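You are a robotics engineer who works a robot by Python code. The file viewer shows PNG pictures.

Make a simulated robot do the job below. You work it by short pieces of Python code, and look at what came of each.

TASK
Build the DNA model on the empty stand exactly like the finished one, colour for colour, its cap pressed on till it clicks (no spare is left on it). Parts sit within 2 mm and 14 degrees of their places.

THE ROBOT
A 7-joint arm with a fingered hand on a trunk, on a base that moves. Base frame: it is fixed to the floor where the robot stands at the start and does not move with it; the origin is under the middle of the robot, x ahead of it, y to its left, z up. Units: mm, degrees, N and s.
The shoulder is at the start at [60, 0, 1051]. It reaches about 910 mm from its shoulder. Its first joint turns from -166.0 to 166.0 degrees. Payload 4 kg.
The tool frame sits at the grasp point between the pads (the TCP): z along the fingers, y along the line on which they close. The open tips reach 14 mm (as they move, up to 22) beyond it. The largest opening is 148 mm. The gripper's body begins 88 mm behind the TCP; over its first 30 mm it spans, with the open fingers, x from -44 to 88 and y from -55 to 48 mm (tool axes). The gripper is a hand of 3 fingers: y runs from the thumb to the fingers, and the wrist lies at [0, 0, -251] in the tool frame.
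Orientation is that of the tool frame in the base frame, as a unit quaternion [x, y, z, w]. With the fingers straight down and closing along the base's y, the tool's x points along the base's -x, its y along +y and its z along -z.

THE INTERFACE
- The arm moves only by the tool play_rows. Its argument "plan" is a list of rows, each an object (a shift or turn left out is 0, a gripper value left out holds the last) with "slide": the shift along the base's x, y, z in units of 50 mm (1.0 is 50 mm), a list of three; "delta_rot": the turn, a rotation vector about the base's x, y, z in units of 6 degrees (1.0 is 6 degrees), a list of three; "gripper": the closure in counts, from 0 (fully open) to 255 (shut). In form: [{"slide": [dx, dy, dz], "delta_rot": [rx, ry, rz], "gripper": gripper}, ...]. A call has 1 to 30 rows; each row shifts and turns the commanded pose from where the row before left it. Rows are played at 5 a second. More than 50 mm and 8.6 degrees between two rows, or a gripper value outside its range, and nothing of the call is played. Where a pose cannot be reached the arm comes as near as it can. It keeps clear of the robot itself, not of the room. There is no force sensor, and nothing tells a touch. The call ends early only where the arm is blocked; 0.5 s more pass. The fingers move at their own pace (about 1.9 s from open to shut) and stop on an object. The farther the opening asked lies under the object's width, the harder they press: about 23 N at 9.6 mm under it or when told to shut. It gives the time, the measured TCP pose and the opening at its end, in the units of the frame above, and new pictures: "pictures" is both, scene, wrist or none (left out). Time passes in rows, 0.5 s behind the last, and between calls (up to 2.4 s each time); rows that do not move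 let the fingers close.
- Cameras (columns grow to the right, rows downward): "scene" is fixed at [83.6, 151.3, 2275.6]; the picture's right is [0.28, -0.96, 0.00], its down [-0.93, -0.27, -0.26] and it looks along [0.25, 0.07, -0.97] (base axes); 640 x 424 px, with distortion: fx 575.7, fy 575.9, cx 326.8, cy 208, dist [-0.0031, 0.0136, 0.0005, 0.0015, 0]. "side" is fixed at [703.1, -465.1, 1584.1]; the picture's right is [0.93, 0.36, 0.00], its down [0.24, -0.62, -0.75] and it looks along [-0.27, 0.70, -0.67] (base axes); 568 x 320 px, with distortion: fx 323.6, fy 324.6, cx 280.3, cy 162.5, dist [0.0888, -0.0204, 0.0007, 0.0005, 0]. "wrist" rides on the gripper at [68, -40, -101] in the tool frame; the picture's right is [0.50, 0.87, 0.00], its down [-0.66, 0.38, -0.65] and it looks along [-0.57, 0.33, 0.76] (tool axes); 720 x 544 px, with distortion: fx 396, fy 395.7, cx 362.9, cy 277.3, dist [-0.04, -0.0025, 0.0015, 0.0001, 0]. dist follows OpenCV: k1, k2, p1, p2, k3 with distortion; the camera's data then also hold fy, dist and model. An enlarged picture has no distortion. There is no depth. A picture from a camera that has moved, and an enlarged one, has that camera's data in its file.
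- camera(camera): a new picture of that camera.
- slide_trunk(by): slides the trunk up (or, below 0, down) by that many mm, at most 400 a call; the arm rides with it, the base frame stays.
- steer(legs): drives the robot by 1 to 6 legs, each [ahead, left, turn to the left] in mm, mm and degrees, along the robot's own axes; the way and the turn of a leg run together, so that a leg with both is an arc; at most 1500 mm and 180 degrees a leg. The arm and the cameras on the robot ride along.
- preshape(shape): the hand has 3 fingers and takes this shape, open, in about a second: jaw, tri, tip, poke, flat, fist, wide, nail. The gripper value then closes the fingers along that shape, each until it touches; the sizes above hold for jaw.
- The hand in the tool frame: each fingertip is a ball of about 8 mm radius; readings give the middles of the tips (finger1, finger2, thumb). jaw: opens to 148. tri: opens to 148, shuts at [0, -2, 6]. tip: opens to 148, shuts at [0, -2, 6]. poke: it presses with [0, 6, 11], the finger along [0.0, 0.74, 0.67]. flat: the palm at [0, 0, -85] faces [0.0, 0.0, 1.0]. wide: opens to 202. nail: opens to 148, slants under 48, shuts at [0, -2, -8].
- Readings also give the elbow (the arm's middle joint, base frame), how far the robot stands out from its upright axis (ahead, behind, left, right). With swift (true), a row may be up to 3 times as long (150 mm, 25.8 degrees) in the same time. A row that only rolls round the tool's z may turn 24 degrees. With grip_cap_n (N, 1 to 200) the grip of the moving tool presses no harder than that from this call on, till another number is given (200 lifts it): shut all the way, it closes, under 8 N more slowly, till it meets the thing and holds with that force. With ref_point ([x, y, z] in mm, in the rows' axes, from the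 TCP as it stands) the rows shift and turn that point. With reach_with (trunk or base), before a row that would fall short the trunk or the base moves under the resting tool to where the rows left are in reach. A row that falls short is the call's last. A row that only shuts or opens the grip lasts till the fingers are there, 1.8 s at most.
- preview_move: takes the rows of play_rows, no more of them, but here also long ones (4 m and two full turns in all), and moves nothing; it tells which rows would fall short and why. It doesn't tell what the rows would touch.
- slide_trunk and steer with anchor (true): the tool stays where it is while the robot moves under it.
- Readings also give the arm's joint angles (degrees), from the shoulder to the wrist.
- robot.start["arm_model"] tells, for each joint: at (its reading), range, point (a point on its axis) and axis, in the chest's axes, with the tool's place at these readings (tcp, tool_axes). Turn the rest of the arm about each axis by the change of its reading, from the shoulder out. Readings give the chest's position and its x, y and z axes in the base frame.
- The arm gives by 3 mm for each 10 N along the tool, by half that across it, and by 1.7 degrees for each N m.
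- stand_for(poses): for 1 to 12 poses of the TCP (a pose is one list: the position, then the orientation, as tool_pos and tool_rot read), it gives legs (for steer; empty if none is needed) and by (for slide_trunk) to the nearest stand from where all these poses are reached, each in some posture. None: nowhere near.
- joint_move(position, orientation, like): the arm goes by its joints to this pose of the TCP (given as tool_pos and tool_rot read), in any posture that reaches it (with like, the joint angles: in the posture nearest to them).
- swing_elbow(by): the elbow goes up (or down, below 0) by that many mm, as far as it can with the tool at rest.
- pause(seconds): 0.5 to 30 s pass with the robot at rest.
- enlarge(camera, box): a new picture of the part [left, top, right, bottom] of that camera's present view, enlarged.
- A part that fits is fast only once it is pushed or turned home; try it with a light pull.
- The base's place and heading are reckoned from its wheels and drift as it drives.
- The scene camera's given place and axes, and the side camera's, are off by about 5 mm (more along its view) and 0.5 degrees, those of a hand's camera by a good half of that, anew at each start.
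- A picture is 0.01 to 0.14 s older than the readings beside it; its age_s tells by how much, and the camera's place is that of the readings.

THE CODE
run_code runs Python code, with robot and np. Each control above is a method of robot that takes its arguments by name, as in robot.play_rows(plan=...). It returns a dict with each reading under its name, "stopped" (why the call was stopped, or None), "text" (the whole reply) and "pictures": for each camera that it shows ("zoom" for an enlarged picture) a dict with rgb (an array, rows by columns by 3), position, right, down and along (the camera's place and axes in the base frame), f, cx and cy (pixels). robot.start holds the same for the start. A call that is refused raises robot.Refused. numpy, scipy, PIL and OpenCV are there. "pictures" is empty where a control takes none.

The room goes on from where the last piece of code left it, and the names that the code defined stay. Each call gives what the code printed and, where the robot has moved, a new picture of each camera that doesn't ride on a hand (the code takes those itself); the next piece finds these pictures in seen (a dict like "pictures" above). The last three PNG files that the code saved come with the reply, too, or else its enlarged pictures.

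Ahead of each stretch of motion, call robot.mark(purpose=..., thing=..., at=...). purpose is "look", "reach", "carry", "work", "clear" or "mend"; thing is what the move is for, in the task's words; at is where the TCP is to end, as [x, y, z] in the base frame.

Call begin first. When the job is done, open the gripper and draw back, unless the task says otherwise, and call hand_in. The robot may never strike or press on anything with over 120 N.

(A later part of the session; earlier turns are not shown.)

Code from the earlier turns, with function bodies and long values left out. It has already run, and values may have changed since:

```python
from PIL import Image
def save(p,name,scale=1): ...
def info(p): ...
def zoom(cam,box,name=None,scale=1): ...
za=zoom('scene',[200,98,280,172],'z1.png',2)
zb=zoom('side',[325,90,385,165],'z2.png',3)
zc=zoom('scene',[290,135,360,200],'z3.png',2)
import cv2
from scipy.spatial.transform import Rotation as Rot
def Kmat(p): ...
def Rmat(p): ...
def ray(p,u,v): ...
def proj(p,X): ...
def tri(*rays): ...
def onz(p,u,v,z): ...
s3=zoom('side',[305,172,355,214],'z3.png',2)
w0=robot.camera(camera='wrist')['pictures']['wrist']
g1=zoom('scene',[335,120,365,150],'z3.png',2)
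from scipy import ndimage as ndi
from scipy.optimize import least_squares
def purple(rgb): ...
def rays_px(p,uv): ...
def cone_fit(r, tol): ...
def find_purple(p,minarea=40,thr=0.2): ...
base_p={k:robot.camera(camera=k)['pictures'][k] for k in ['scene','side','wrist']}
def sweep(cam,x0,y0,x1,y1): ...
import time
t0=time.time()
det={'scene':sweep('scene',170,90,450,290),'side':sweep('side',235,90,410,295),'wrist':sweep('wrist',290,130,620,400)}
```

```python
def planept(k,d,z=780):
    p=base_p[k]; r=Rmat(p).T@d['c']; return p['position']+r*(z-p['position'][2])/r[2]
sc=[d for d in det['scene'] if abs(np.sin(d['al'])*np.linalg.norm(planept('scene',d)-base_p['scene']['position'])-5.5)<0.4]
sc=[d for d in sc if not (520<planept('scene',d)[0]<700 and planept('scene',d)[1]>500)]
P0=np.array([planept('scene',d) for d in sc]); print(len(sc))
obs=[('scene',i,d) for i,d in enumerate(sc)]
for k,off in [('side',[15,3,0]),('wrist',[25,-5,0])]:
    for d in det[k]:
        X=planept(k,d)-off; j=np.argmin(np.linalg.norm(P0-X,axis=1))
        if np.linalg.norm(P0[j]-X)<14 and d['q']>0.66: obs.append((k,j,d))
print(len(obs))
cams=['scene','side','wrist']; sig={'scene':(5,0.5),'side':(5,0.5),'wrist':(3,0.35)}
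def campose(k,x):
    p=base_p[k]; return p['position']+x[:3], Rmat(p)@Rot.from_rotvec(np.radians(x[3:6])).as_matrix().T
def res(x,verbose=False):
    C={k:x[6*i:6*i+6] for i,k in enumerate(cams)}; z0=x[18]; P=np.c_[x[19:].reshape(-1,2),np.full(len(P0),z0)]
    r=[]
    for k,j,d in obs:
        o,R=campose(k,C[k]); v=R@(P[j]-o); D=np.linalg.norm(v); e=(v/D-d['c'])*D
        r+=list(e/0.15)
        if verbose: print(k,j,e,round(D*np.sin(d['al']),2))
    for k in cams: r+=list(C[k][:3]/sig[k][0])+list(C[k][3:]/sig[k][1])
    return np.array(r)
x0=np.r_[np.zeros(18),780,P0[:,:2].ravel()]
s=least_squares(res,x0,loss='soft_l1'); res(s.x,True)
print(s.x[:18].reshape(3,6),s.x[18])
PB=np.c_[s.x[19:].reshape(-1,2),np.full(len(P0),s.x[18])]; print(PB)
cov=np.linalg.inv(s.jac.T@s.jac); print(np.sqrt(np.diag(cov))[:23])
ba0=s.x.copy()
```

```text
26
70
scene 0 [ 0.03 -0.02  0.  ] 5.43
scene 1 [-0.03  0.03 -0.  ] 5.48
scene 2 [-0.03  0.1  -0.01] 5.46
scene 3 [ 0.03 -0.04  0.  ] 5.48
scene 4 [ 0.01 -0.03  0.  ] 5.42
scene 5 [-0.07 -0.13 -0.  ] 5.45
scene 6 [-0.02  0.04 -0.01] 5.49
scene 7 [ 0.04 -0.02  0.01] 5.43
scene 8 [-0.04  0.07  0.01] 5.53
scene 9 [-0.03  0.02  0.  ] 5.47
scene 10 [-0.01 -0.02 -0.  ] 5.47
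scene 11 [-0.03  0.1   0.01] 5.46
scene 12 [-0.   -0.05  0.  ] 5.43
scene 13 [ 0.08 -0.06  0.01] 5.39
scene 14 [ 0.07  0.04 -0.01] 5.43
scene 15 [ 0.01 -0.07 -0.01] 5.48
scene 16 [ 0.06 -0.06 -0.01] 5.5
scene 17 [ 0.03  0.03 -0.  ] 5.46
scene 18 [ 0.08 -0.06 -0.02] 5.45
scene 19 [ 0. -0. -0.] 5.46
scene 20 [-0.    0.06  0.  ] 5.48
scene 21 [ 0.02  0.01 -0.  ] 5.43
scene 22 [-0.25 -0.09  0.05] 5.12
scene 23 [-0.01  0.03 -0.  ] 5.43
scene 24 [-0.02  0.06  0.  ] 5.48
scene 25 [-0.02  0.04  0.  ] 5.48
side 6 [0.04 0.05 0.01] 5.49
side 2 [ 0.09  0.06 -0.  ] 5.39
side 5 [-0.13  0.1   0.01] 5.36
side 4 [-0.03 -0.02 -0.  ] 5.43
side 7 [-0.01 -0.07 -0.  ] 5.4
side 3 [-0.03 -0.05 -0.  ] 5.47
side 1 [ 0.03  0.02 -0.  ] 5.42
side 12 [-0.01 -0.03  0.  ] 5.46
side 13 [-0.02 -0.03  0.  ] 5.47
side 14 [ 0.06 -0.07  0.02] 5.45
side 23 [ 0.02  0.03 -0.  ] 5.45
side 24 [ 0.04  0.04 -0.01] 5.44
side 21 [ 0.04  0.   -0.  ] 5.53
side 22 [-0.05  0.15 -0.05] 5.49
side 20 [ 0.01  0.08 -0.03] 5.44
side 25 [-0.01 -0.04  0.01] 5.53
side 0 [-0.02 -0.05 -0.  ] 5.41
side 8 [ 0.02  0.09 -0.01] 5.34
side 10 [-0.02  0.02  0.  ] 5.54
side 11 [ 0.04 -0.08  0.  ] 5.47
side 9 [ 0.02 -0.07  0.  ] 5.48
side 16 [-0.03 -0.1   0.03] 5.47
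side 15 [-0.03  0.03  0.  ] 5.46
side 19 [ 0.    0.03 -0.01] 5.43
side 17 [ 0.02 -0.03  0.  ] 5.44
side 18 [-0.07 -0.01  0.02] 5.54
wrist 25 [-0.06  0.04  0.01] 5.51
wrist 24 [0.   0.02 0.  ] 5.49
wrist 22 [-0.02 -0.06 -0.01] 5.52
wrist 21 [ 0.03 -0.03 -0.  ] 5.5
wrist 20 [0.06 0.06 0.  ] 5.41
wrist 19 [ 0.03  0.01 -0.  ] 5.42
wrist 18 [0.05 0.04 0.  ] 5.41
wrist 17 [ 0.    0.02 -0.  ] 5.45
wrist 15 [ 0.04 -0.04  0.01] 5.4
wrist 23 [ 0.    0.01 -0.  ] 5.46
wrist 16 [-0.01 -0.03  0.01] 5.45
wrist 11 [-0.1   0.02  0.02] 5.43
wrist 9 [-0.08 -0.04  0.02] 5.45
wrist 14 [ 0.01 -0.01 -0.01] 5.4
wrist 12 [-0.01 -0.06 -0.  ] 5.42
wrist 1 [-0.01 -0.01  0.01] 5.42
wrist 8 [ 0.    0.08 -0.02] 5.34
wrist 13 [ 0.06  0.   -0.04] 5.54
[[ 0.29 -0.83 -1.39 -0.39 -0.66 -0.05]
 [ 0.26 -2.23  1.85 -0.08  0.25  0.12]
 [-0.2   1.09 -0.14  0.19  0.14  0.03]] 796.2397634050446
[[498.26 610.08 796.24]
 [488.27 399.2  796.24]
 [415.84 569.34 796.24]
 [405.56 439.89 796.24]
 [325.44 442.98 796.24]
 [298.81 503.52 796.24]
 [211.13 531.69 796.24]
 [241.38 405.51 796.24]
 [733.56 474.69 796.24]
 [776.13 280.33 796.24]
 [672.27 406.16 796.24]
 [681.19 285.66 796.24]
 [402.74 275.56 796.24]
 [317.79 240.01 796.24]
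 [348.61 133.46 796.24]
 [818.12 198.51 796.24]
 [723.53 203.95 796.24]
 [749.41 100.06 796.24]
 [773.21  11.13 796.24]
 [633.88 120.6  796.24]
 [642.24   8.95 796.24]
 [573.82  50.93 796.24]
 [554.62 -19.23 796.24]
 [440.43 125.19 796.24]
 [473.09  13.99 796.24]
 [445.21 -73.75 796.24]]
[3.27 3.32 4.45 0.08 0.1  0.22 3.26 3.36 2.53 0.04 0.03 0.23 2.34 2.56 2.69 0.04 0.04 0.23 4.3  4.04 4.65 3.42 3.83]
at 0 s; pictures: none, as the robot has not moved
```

```python
CAM={k:campose(k,ba0[6*i:6*i+6]) for i,k in enumerate(cams)}
def fx(p,k):
    q=dict(p); o,R=CAM[k]; q['position']=o; q['right'],q['down'],q['along']=R; return q
A,B,Cc=fx(za,'scene'),fx(zb,'side'),fx(zc,'scene')
def h(u,s): return (u+0.5)/s-0.5
def R2(p,u,v,s): return ray(p,h(u,s),h(v,s))
print('rod tip',tri(R2(Cc,658,72,2),R2(B,638,634,3)))
print('rod shoulder',tri(R2(Cc,657,94,2),R2(B,634,666,3)))
print('cap top',tri(R2(A,533,170,2),R2(B,868,95,3)))
print('top y ball',tri(R2(A,770,234,2),R2(B,860,286,3)))
print('top y purple',tri(R2(A,760,173,2),R2(B,907,264,3)))
print('top b purple',tri(R2(A,329,255,2),R2(B,807,81,3)))
print('bot y ball',tri(R2(A,854,536,2),R2(B,771,791,3)))
print('bot y purple',tri(R2(A,846,480,2),R2(B,814,772,3)))
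print('bolt',tri(R2(A,953,590,2),R2(B,758,925,3)))
S3=fx(s3,'side')
print('bolt',tri(R2(Cc,969,494,2),R2(S3,571,555,2)))
print('tab corners',tri(R2(Cc,1014,553,2),R2(S3,511,599,2)),tri(R2(Cc,1016,449,2),R2(S3,625,608,2)))
print('base corners',tri(R2(Cc,905,712,2),R2(S3,322,436,2)),tri(R2(Cc,917,227,2),R2(S3,838,481,2)),tri(R2(Cc,400,210,2),R2(S3,828,125,2)),tri(R2(Cc,382,694,2),R2(S3,343,85,2)))
print('ridge top',tri(R2(Cc,650,477,2),R2(S3,549,232,2)))
pairs=[(0,2),(1,3),(4,7),(5,6),(8,10),(9,11),(12,13),(14,23),(15,16),(17,18),(19,21),(20,22),(24,25)]
pairs=[(0,2),(1,3),(4,7),(5,6),(8,10),(9,15),(11,16),(12,13),(14,23),(17,18),(19,21),(20,22),(24,25)]
for a,b in pairs:
    d=PB[a]-PB[b]; print(a,b,(PB[a]+PB[b])/2,np.linalg.norm(d).round(2),np.degrees(np.arctan2(d[1],d[0])).round(1))
r1=zoom('side',[325,138,345,156],'z1.png',2)
r2=zoom('scene',[318,134,334,150],'z2.png',2)
r3=zoom('scene',[433,278,455,298],'z3.png',2)
```

```text
rod tip (array([ 584.25,  282.64, 1011.99]), [np.float64(0.26241858005197044), np.float64(0.26241858005202234)])
rod shoulder (array([ 584.09,  282.75, 1002.61]), [np.float64(0.04592256379942878), np.float64(0.04592256379955428)])
cap top (array([ 585.8 ,  519.54, 1019.79]), [np.float64(0.2514484553623499), np.float64(0.25144845536227933)])
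top y ball (array([597.46, 475.21, 990.35]), [np.float64(0.052678852679793706), np.float64(0.05267885267995107)])
top y purple (array([607.74, 480.04, 996.51]), [np.float64(0.06027637569901005), np.float64(0.06027637569878137)])
top b purple (array([564.13, 561.08, 996.93]), [np.float64(0.01053714161676861), np.float64(0.010537141616997368)])
bot y ball (array([597.32, 475.11, 819.96]), [np.float64(0.10532241652305563), np.float64(0.10532241652299425)])
bot y purple (array([607.87, 479.76, 826.62]), [np.float64(0.021200420766807233), np.float64(0.021200420766769496)])
bolt (array([602.46, 455.27, 786.69]), [np.float64(0.12858463731893013), np.float64(0.1285846373187554)])
bolt (array([600.69, 217.43, 787.47]), [np.float64(0.19948396259183265), np.float64(0.19948396259201234)])
tab corners (array([591.83, 204.91, 783.53]), [np.float64(0.07894711685699127), np.float64(0.07894711685695341)]) (array([614.4 , 210.74, 783.79]), [np.float64(0.19461860917289184), np.float64(0.19461860917277998)])
base corners (array([545.69, 216.68, 803.16]), [np.float64(0.04170077191719817), np.float64(0.04170077191738589)]) (array([649.2 , 242.97, 803.6 ]), [np.float64(0.3516901509684396), np.float64(0.35169015096837924)]) (array([623.55, 348.5 , 800.81]), [np.float64(0.41001424502745154), np.float64(0.4100142450275374)]) (array([519.21, 321.04, 801.93]), [np.float64(0.4639119890063101), np.float64(0.463911989006306)])
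ridge top (array([576.37, 280.31, 814.67]), [np.float64(0.1618816446408193), np.float64(0.16188164464052648)])
0 2 [457.05 589.71 796.24] 91.94 26.3
1 3 [446.92 419.55 796.24] 92.18 -26.2
4 7 [283.41 424.25 796.24] 92.04 24.0
5 6 [254.97 517.6  796.24] 92.09 -17.8
8 10 [702.91 440.43 796.24] 91.94 48.2
9 15 [797.13 239.42 796.24] 91.96 117.2
11 16 [702.36 244.8  796.24] 92.02 117.4
12 13 [360.27 257.78 796.24] 92.09 22.7
14 23 [394.52 129.33 796.24] 92.2 174.9
17 18 [761.31  55.6  796.24] 92.06 105.0
19 21 [603.85  85.76 796.24] 91.99 49.2
20 22 [598.43  -5.14 796.24] 92.04 17.8
24 25 [459.15 -29.88 796.24] 92.06 72.4
at 0 s; pictures: z1.png, z2.png, z3.png
```

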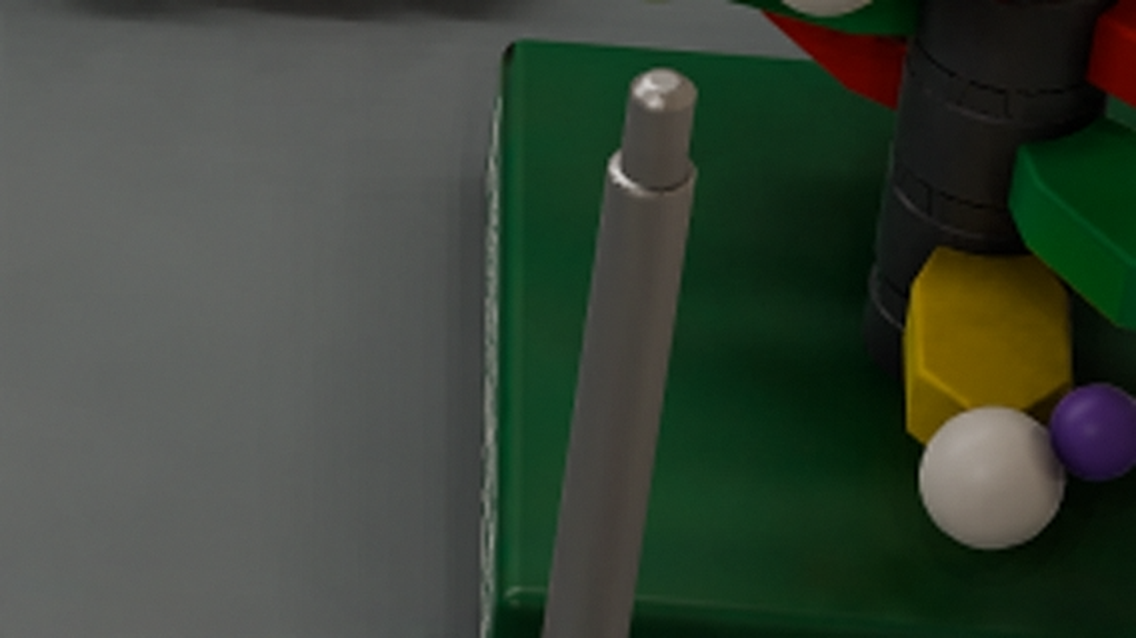

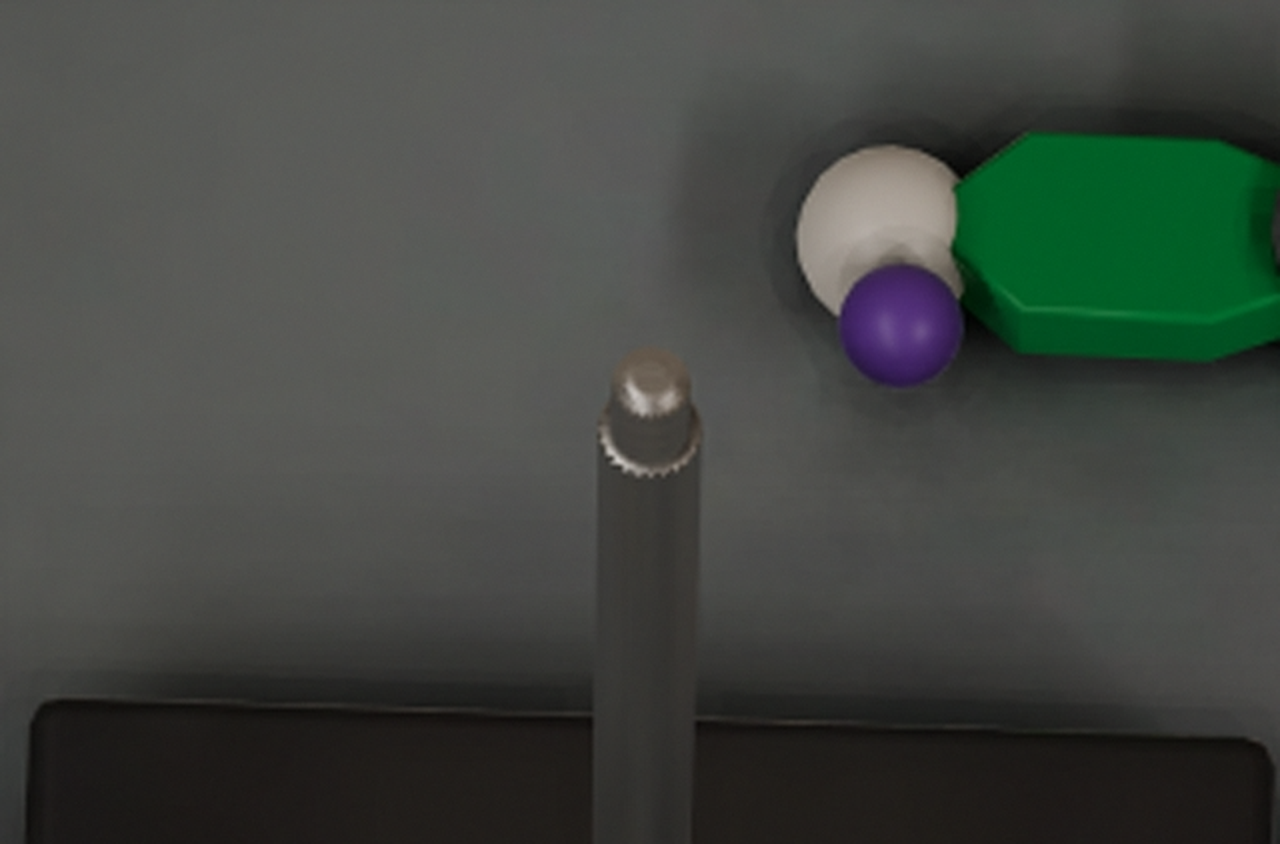

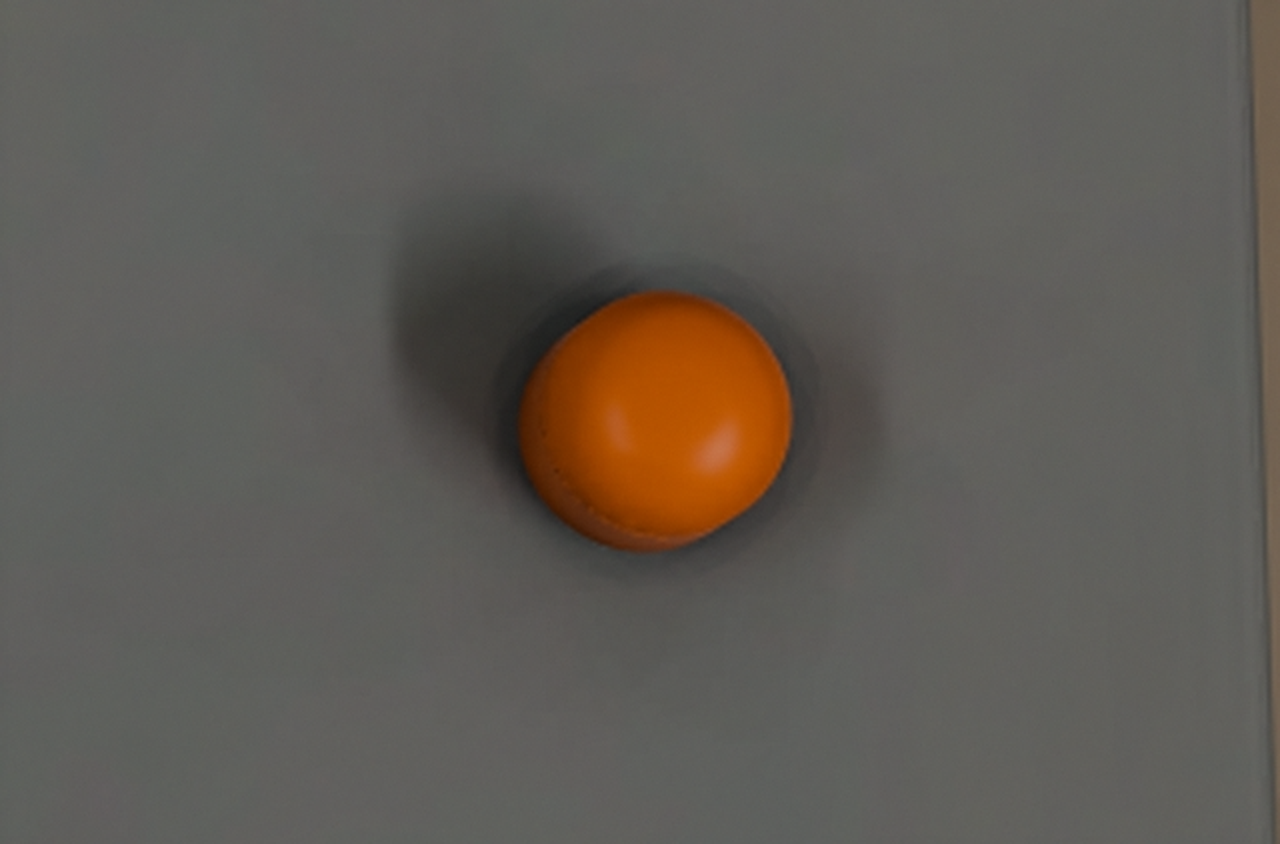

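```python
from PIL import ImageDraw
ZT=781.2; FIN=np.array([585.9,520.6]); TH0=-75.9
seqA='YGRRGBGYBRY'; comp=dict(Y='B',B='Y',R='G',G='R')
def u2(a): a=np.radians(a); return np.array([np.cos(a),np.sin(a)])
def overlay(p,name,scale,axis,n=11):
    im=Image.fromarray(p['rgb']).resize((p['rgb'].shape[1]*scale,p['rgb'].shape[0]*scale),Image.LANCZOS); d=ImageDraw.Draw(im)
    for k in range(n):
        for e,c in ((0,seqA[k]),(180,comp[seqA[k]])):
            th=TH0+36*k+e; z=820+17*k
            for X,t in ((np.r_[axis+46.7*u2(th),z],f'{k}{c}'),):
                u,v=(proj(p,X)[0]+0.5)*scale; d.ellipse([u-3,v-3,u+3,v+3],fill=(0,255,255)); d.text((u+4,v-8),t,fill=(0,0,0),font_size=18,stroke_width=1,stroke_fill=(255,255,255))
    im.save(name)
overlay(A,'z1.png',2,FIN); overlay(B,'z2.png',3,FIN)
rungs=[]; tiles=[]
for a,b in pairs:
    c=(PB[a]+PB[b])/2; d=PB[a]-PB[b]; th=np.degrees(np.arctan2(d[1],d[0]))-14.2
    u,v=proj(fx(base_p['scene'],'scene'),c)[0]
    p=fx(zoom('scene',[int(u-40),int(v-27),int(u+40),int(v+27)]),'scene')
    gx,gy=np.meshgrid(np.arange(-62,62,0.25),np.arange(22,-22,-0.25))
    W=np.c_[c[:2]+gx.reshape(-1,1)*u2(th)+gy.reshape(-1,1)*u2(th+90),np.full(gx.size,ZT+17)]
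    uv=proj(p,W).astype(np.float32); t=cv2.remap(p['rgb'],uv[:,0].reshape(gx.shape),uv[:,1].reshape(gx.shape),cv2.INTER_CUBIC)
    col=t[80:96,248+96:248+112].reshape(-1,3).mean(0)
    name='Y' if col[0]>120 and col[1]>100 else 'R' if col[0]>100 else 'B' if col[2]>90 else 'G'
    rungs.append(dict(c=c[:2],th=th,col=name)); print(len(rungs)-1,c[:2],round(th,1),name,col)
    t=np.clip(t*1.4,0,255).astype(np.uint8); cv2.putText(t,str(len(rungs)-1),(5,20),0,0.7,(255,255,255),2); tiles.append(t)
tiles+= [tiles[0]*0]*2
Image.fromarray(np.vstack([np.hstack(tiles[i:i+3]) for i in range(0,15,3)])).save('z3.png')
```

```text
0 [457.05 589.71] 12.1 R [158.06  16.4    1.12]
1 [446.92 419.55] -40.4 R [148.84  11.29   0.28]
2 [283.41 424.25] 9.8 B [  5.5   76.16 148.4 ]
3 [254.97 517.6 ] -32.0 Y [189.52 155.73  33.31]
4 [702.91 440.43] 34.0 R [118.7    7.25   0.32]
5 [797.13 239.42] 103.0 B [  0.3   62.96 128.28]
6 [702.36 244.8 ] 103.2 G [ 0.25 95.07 38.58]
7 [360.27 257.78] 8.5 Y [183.75 148.93   4.03]
8 [394.52 129.33] 160.7 Y [183.32 148.28   3.07]
9 [761.31  55.6 ] 90.8 R [145.73  11.21   0.27]
10 [603.85  85.76] 35.0 R [150.92  12.03   0.3 ]
11 [598.43  -5.14] 3.6 R [150.    12.34   0.43]
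12 [459.15 -29.88] 58.2 Y [180.24 144.77   2.01]
at 0 s; pictures: z1.png, z2.png, z3.png
```

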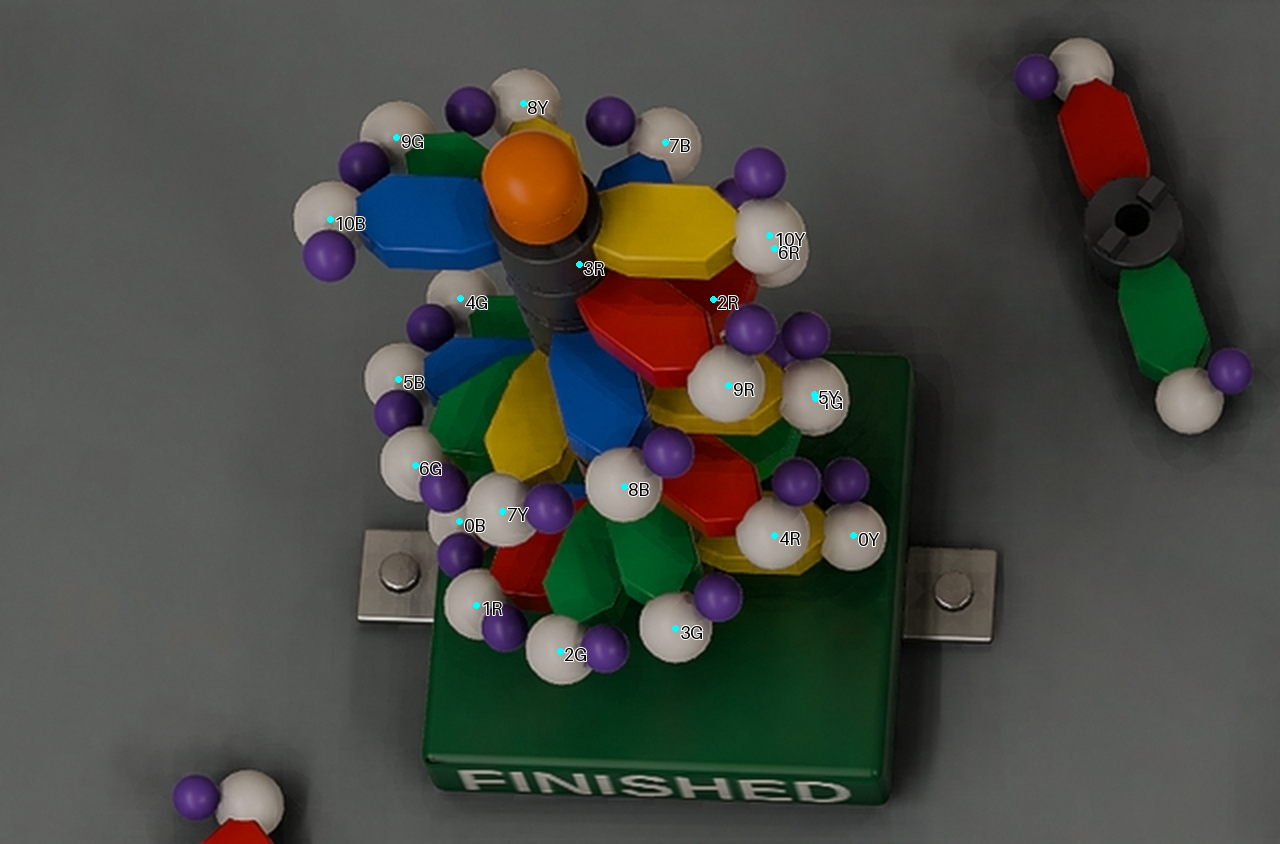

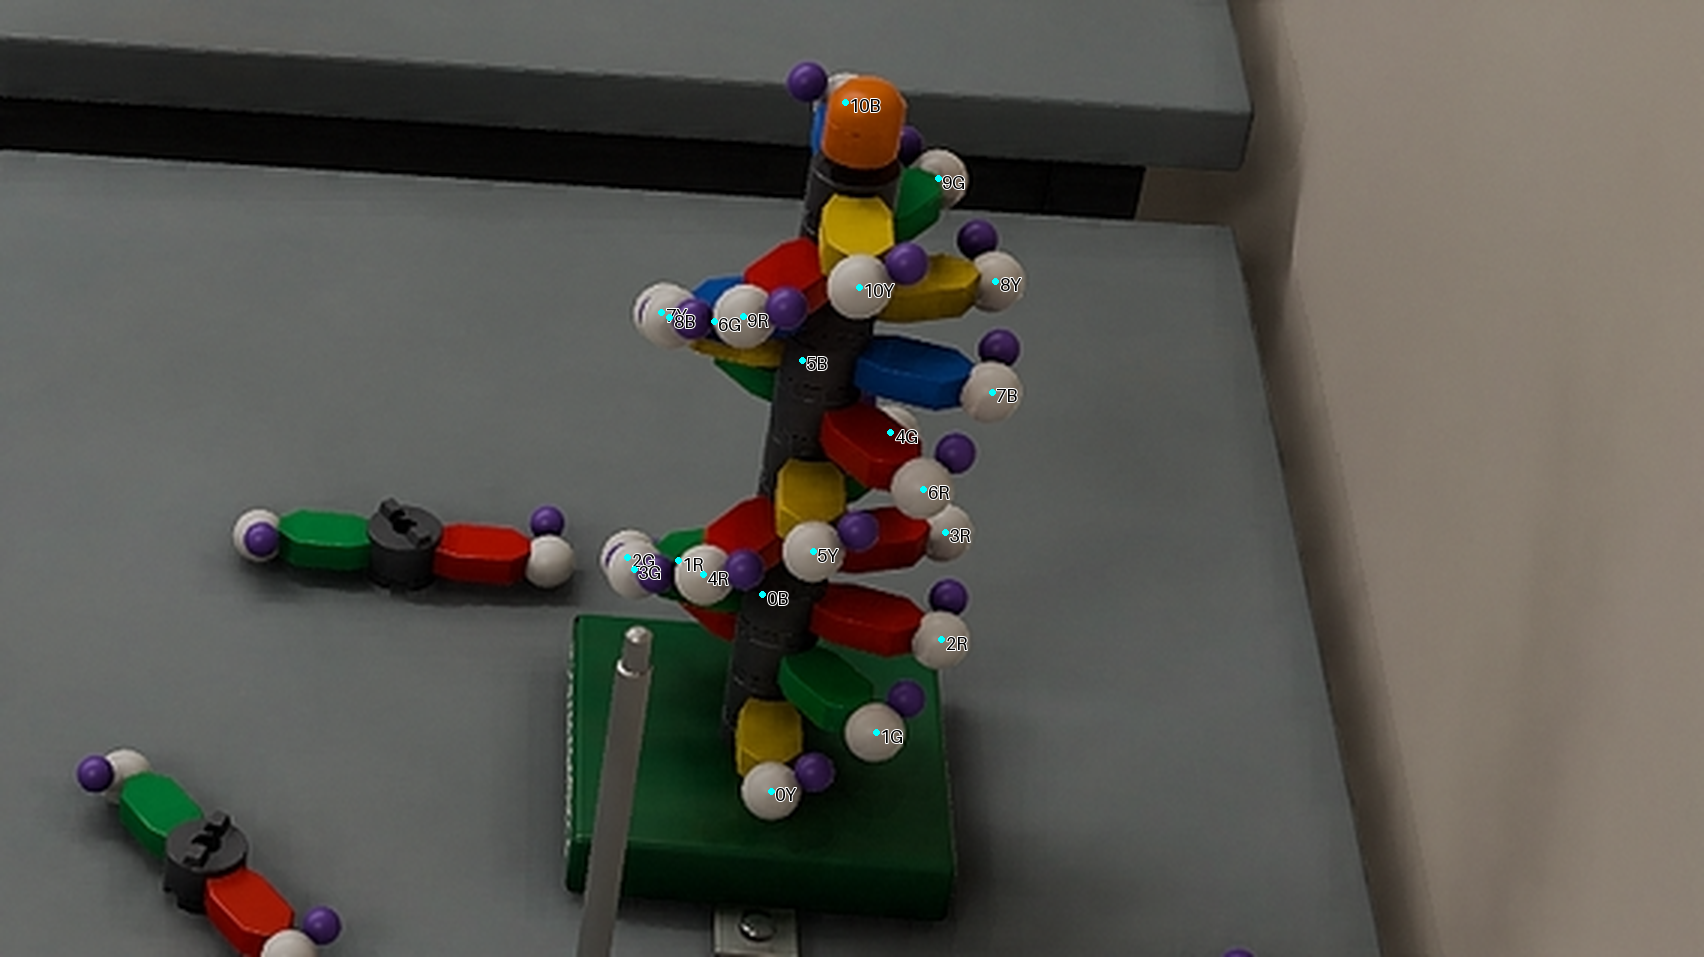

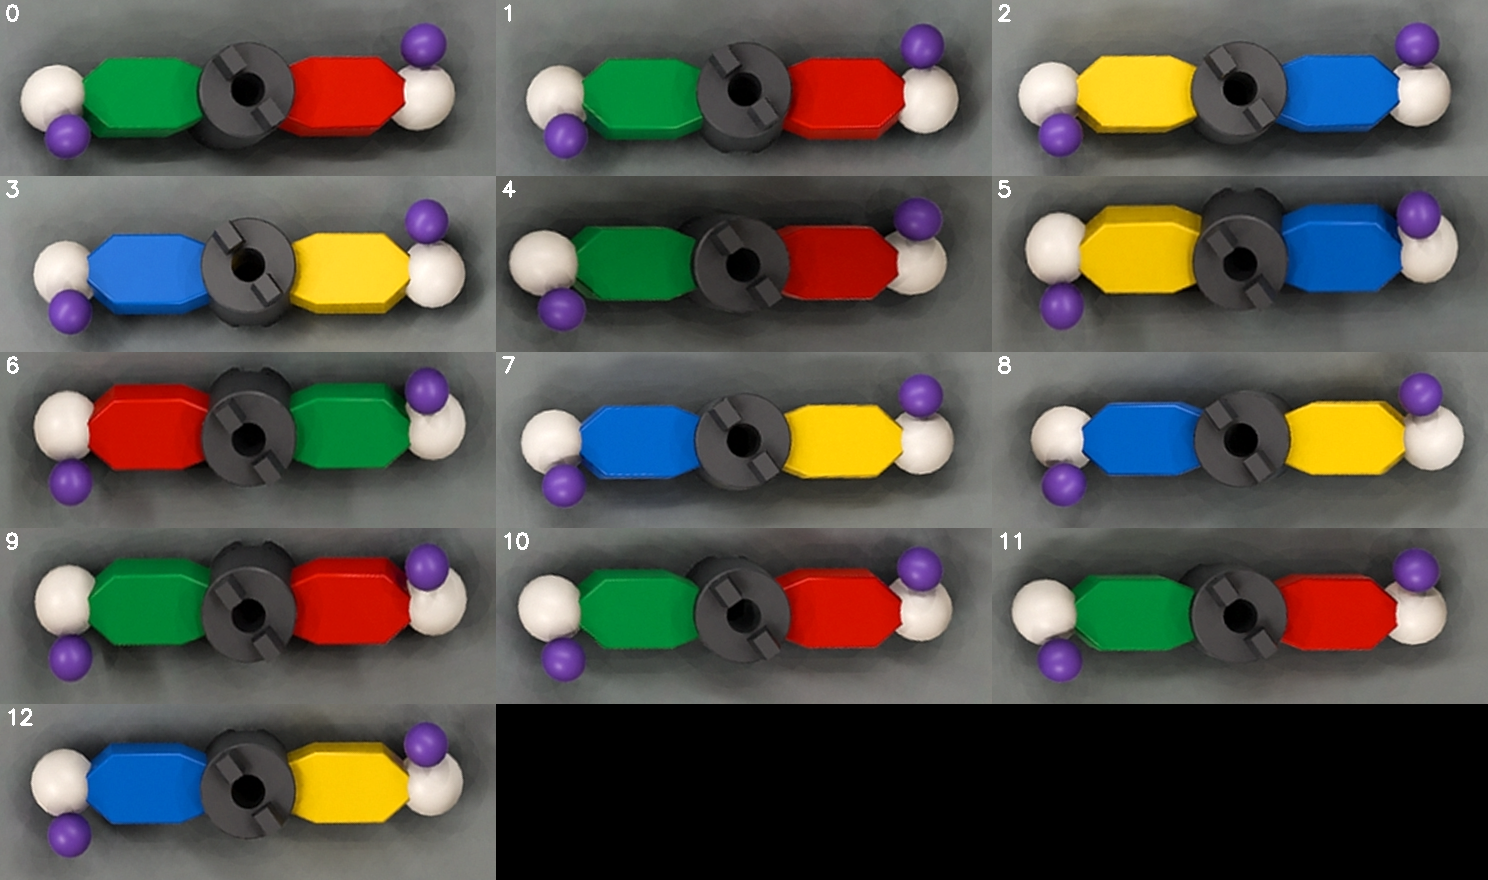

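```python
SC=fx(base_p['scene'],'scene'); SD=fx(base_p['side'],'side')
for uv in [(102,298),(464,310),(458,98),(129,87)]: 
    X=onz(SC,*uv,ZT); print('table corner',X, X[:2]@u2(14.3), X[:2]@u2(104.3))
print('cap',tri(ray(SC,444.5,287.5),ray(SD,214.5,269)))
def quat(yaw):  # yaw: direction of the tool's x in the base frame, fingers down
    x=np.r_[u2(yaw),0]; z=np.array([0,0,-1.]); return Rot.from_matrix(np.c_[x,np.cross(z,x),z]).as_quat()
def pose(p,yaw): return [float(v) for v in list(p)+list(quat(yaw))]
ROD=np.array([584.15,282.7])
for ids in ([0,1,2,3,6,7,8,9,10,11,12],[1,2,3,6,7,8,9,10,11,12],[0,1,2,3,7,8,10,11,12]):
    ps=[pose(np.r_[rungs[i]['c'],798],rungs[i]['th']) for i in ids]+[pose(np.r_[ROD,1040],104)]
    print(robot.stand_for(poses=ps)['text'])
e1=zoom('scene',[240,280,480,424],'z1.png',2)
e2=zoom('side',[0,100,260,320],'z2.png',2)
```

```text
table corner [ 96.46 741.2  781.2 ] 276.54535306608693 694.4056419842359
table corner [ 325.98 -161.87  781.2 ] 275.9005610387129 -237.37438972999843
table corner [906.25 -17.11 781.2 ] 873.9402893226587 -240.42128653424166
table corner [675.85 893.58 781.2 ] 875.6210936569885 698.9559942544383
cap (array([366.17, -99.46, 791.22]), [np.float64(0.4944903219299258), np.float64(0.4944903219299427)])
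legs: [[150.0, 150.0, 0.0]]
by: -200.0
legs: [[75.0, 75.0, 0.0]]
by: 0.0
legs: [[75.0, 150.0, 0.0]]
by: 100.0
at 0 s; pictures: scene, side, z1.png, z2.png
```

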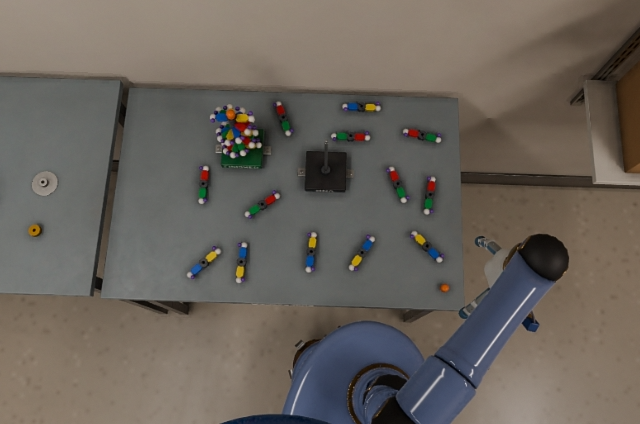

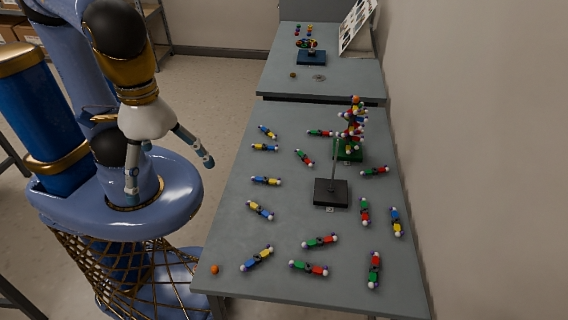

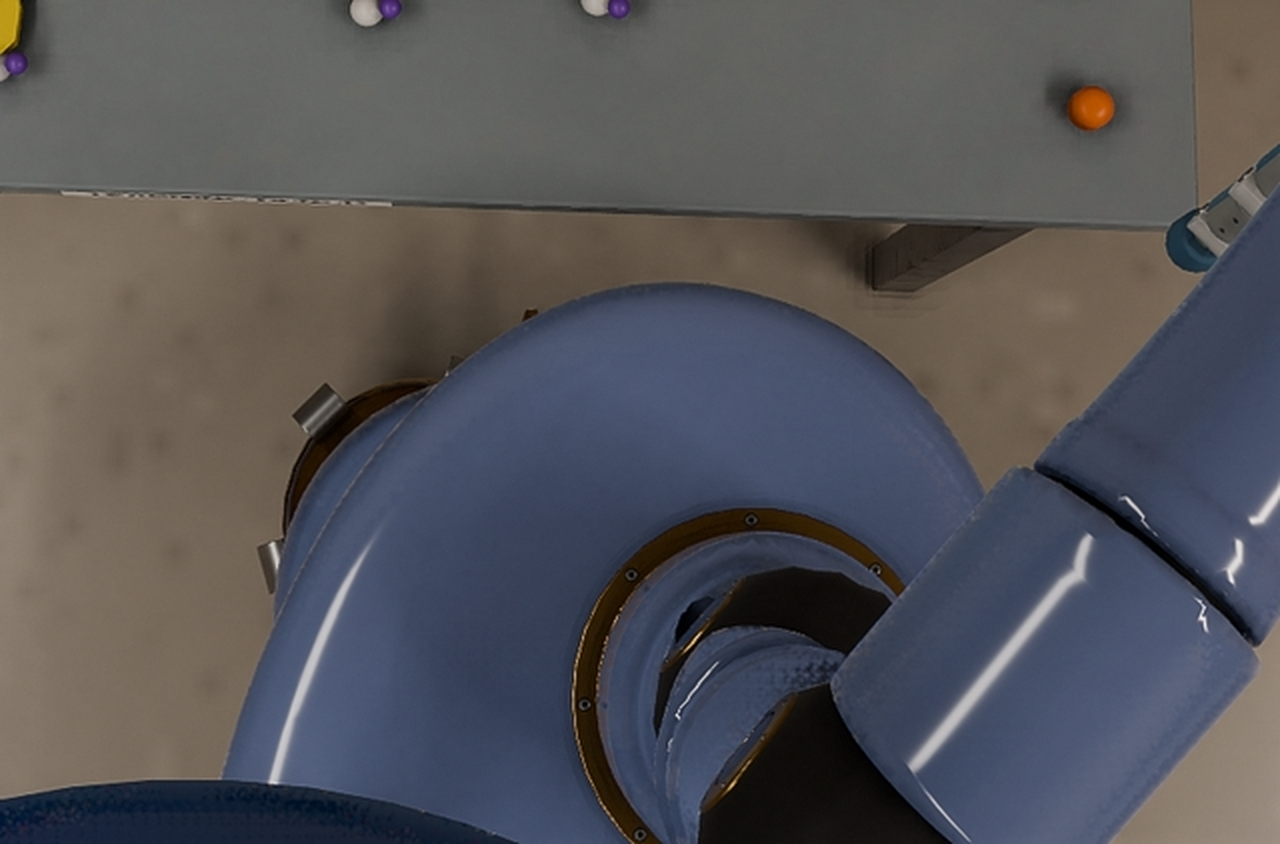

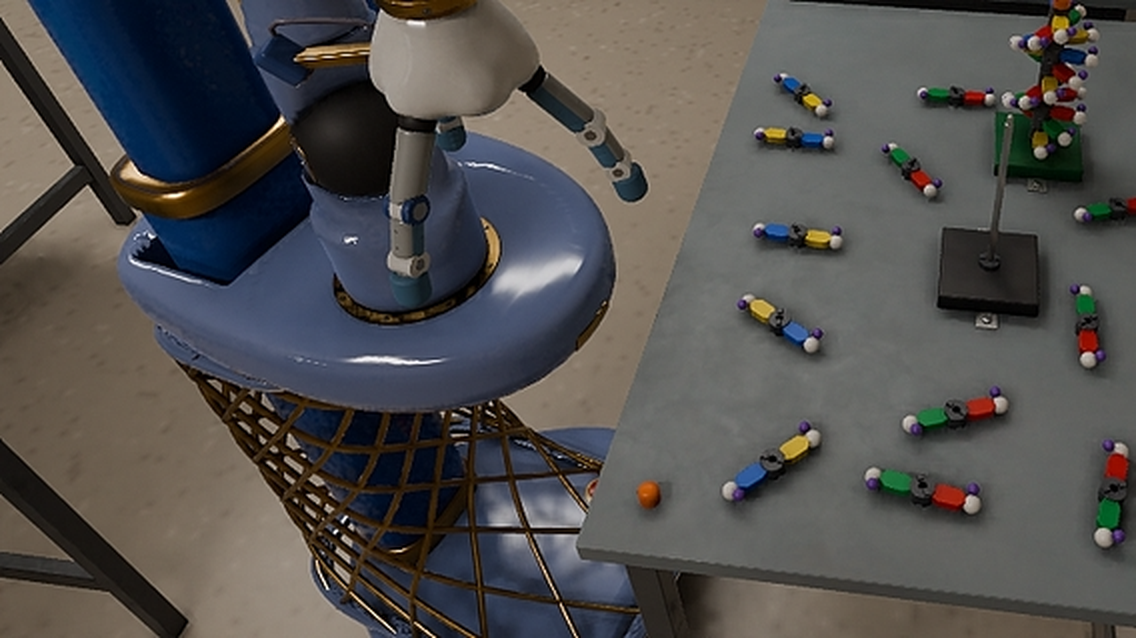

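```python
WR=fx(base_p['wrist'],'wrist')
e3=zoom('wrist',[420,0,720,200],'z1.png',2)
E2=fx(e2,'side'); E1=fx(e1,'scene'); E3=fx(e3,'wrist')
def drawcirc(p,name,scale,circs):
    im=Image.fromarray(np.clip(p['rgb']*1.3,0,255).astype(np.uint8)).resize((p['rgb'].shape[1]*scale,p['rgb'].shape[0]*scale),Image.LANCZOS); d=ImageDraw.Draw(im)
    for (cx,cy,z,r,col) in circs:
        X=np.array([np.r_[np.array([cx,cy])+r*u2(a),z] for a in range(-120,121,3)]); uv=(proj(p,X)+0.5)*scale
        d.line([tuple(q) for q in uv],fill=col,width=1)
    im.save(name)
circs=[(60,0,889,85,(0,255,0)),(60,0,860,170,(255,0,0)),(60,0,800,165,(255,255,0))]
drawcirc(E1,'z1.png',2,circs);drawcirc(E2,'z2.png',2,circs);drawcirc(E3,'z3.png',2,circs)
```

```text
at 0 s; pictures: z1.png, z2.png, z3.png
```

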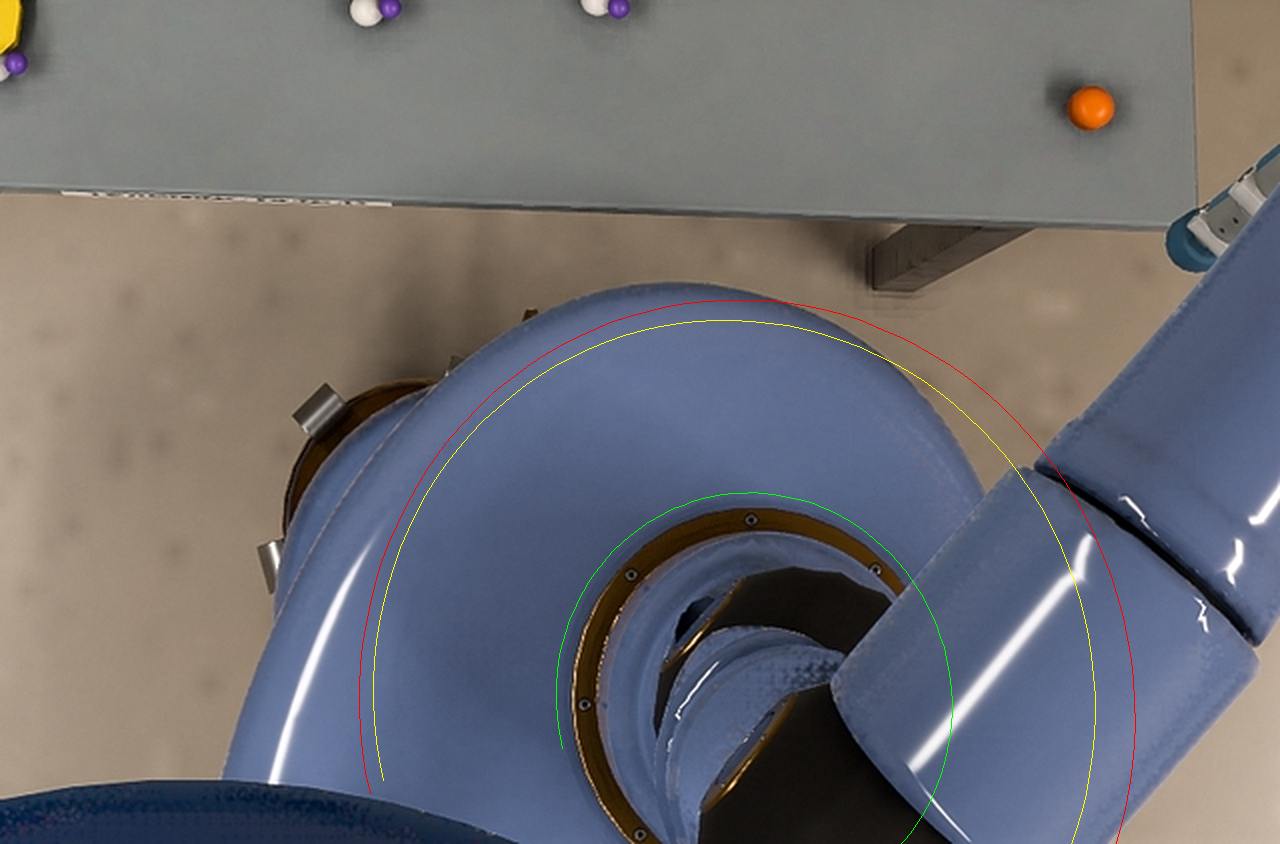

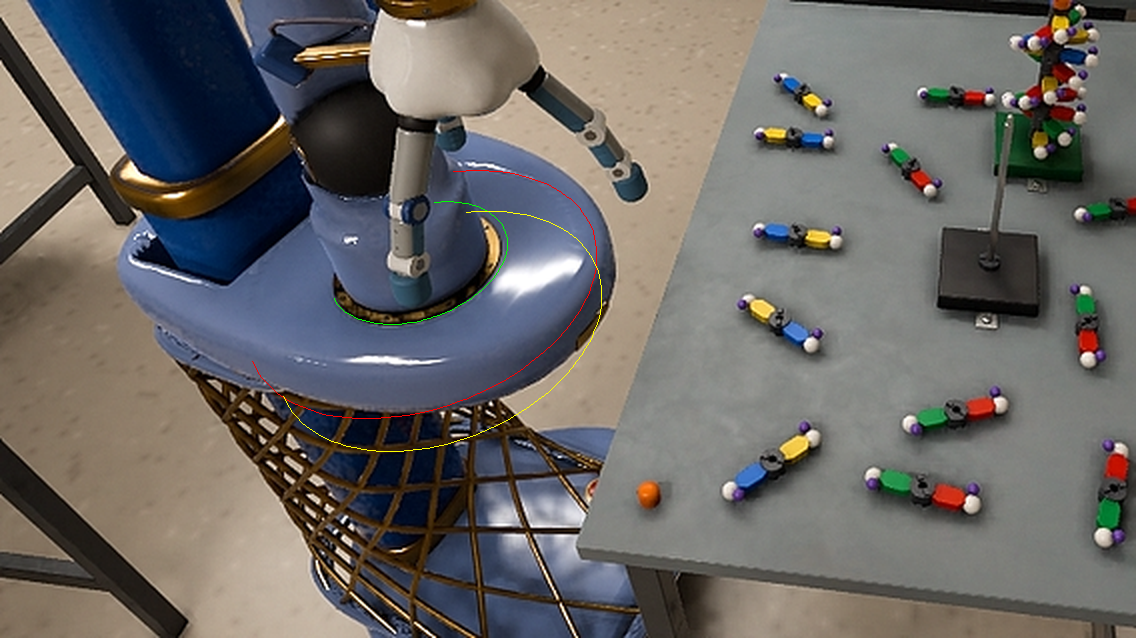

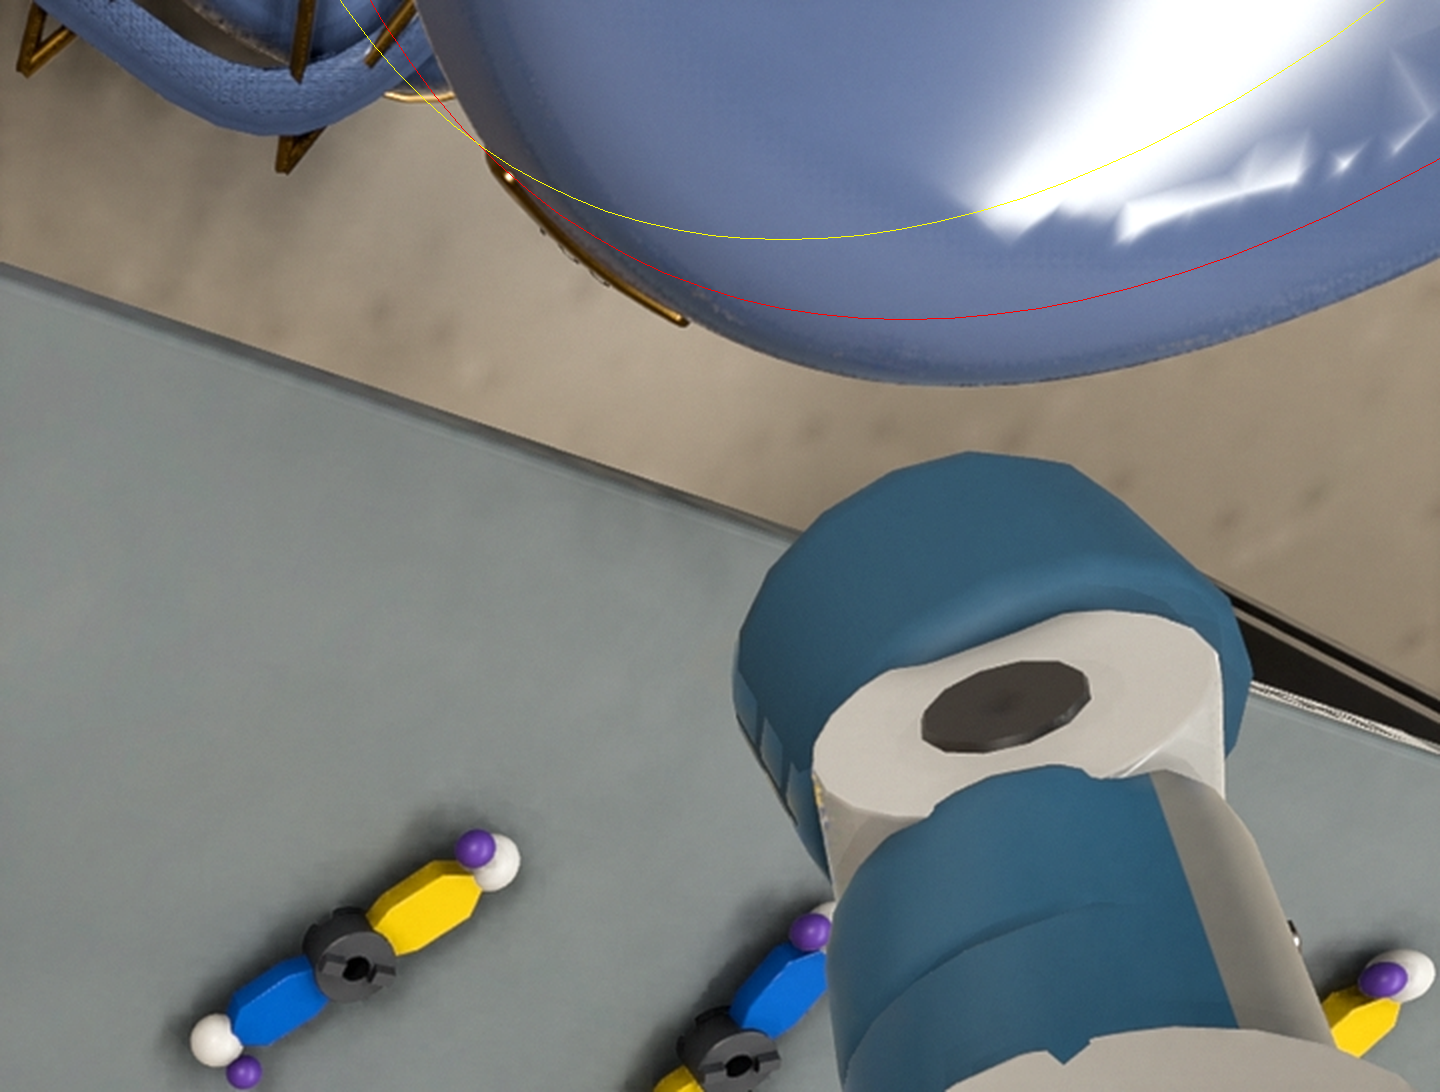

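```python
print('leg foot',onz(E1,h(895,2),h(290,2),0), 'wheel',onz(E1,h(310,2),h(400,2),100))
robot.mark(purpose='reach',thing='first rung (stand nearer the table)',at=[401,-70,1250])
r=robot.slide_trunk(by=80); print(r['text'])
e2=zoom('side',[0,100,260,320],'z2.png',2)
w1=robot.camera(camera='wrist')['pictures']['wrist']; save(w1,'z1.png',1.5)
```

```text
leg foot [ 346.61 -124.56    0.  ] wheel [150.45 257.85 100.  ]
t: 1.5
tool_pos: [330.7, -121.6, 1248.8]
tool_rot: [0.0, 1.0, 0.0, 0.0]
grip_width: 147.9
shape: jaw
fingertips: [[71.3, 40.2, 6.1], [-71.0, 41.5, 5.7], [-0.2, -81.9, 6.1]]
joint angles: [27.6, -10.8, 2.8, 101.6, 0.5, 89.2, -114.9]
elbow: [35.9, 14.7, 1468.3]
trunk travel left (down, up): [-566.0, 24.0]
robot x, y, heading: [-2.2, -2.3, 0.1]
stands out: [413.0, 285.0, 337.0, 261.0]
chest position: [0.5, 0.5, 1129.8]
chest axes: [[1.0, 0.0, 0.0], [0.0, 1.0, -0.0001], [0.0, 0.0001, 1.0]]
at 2 s; pictures: scene, side, z2.png, z1.png
```

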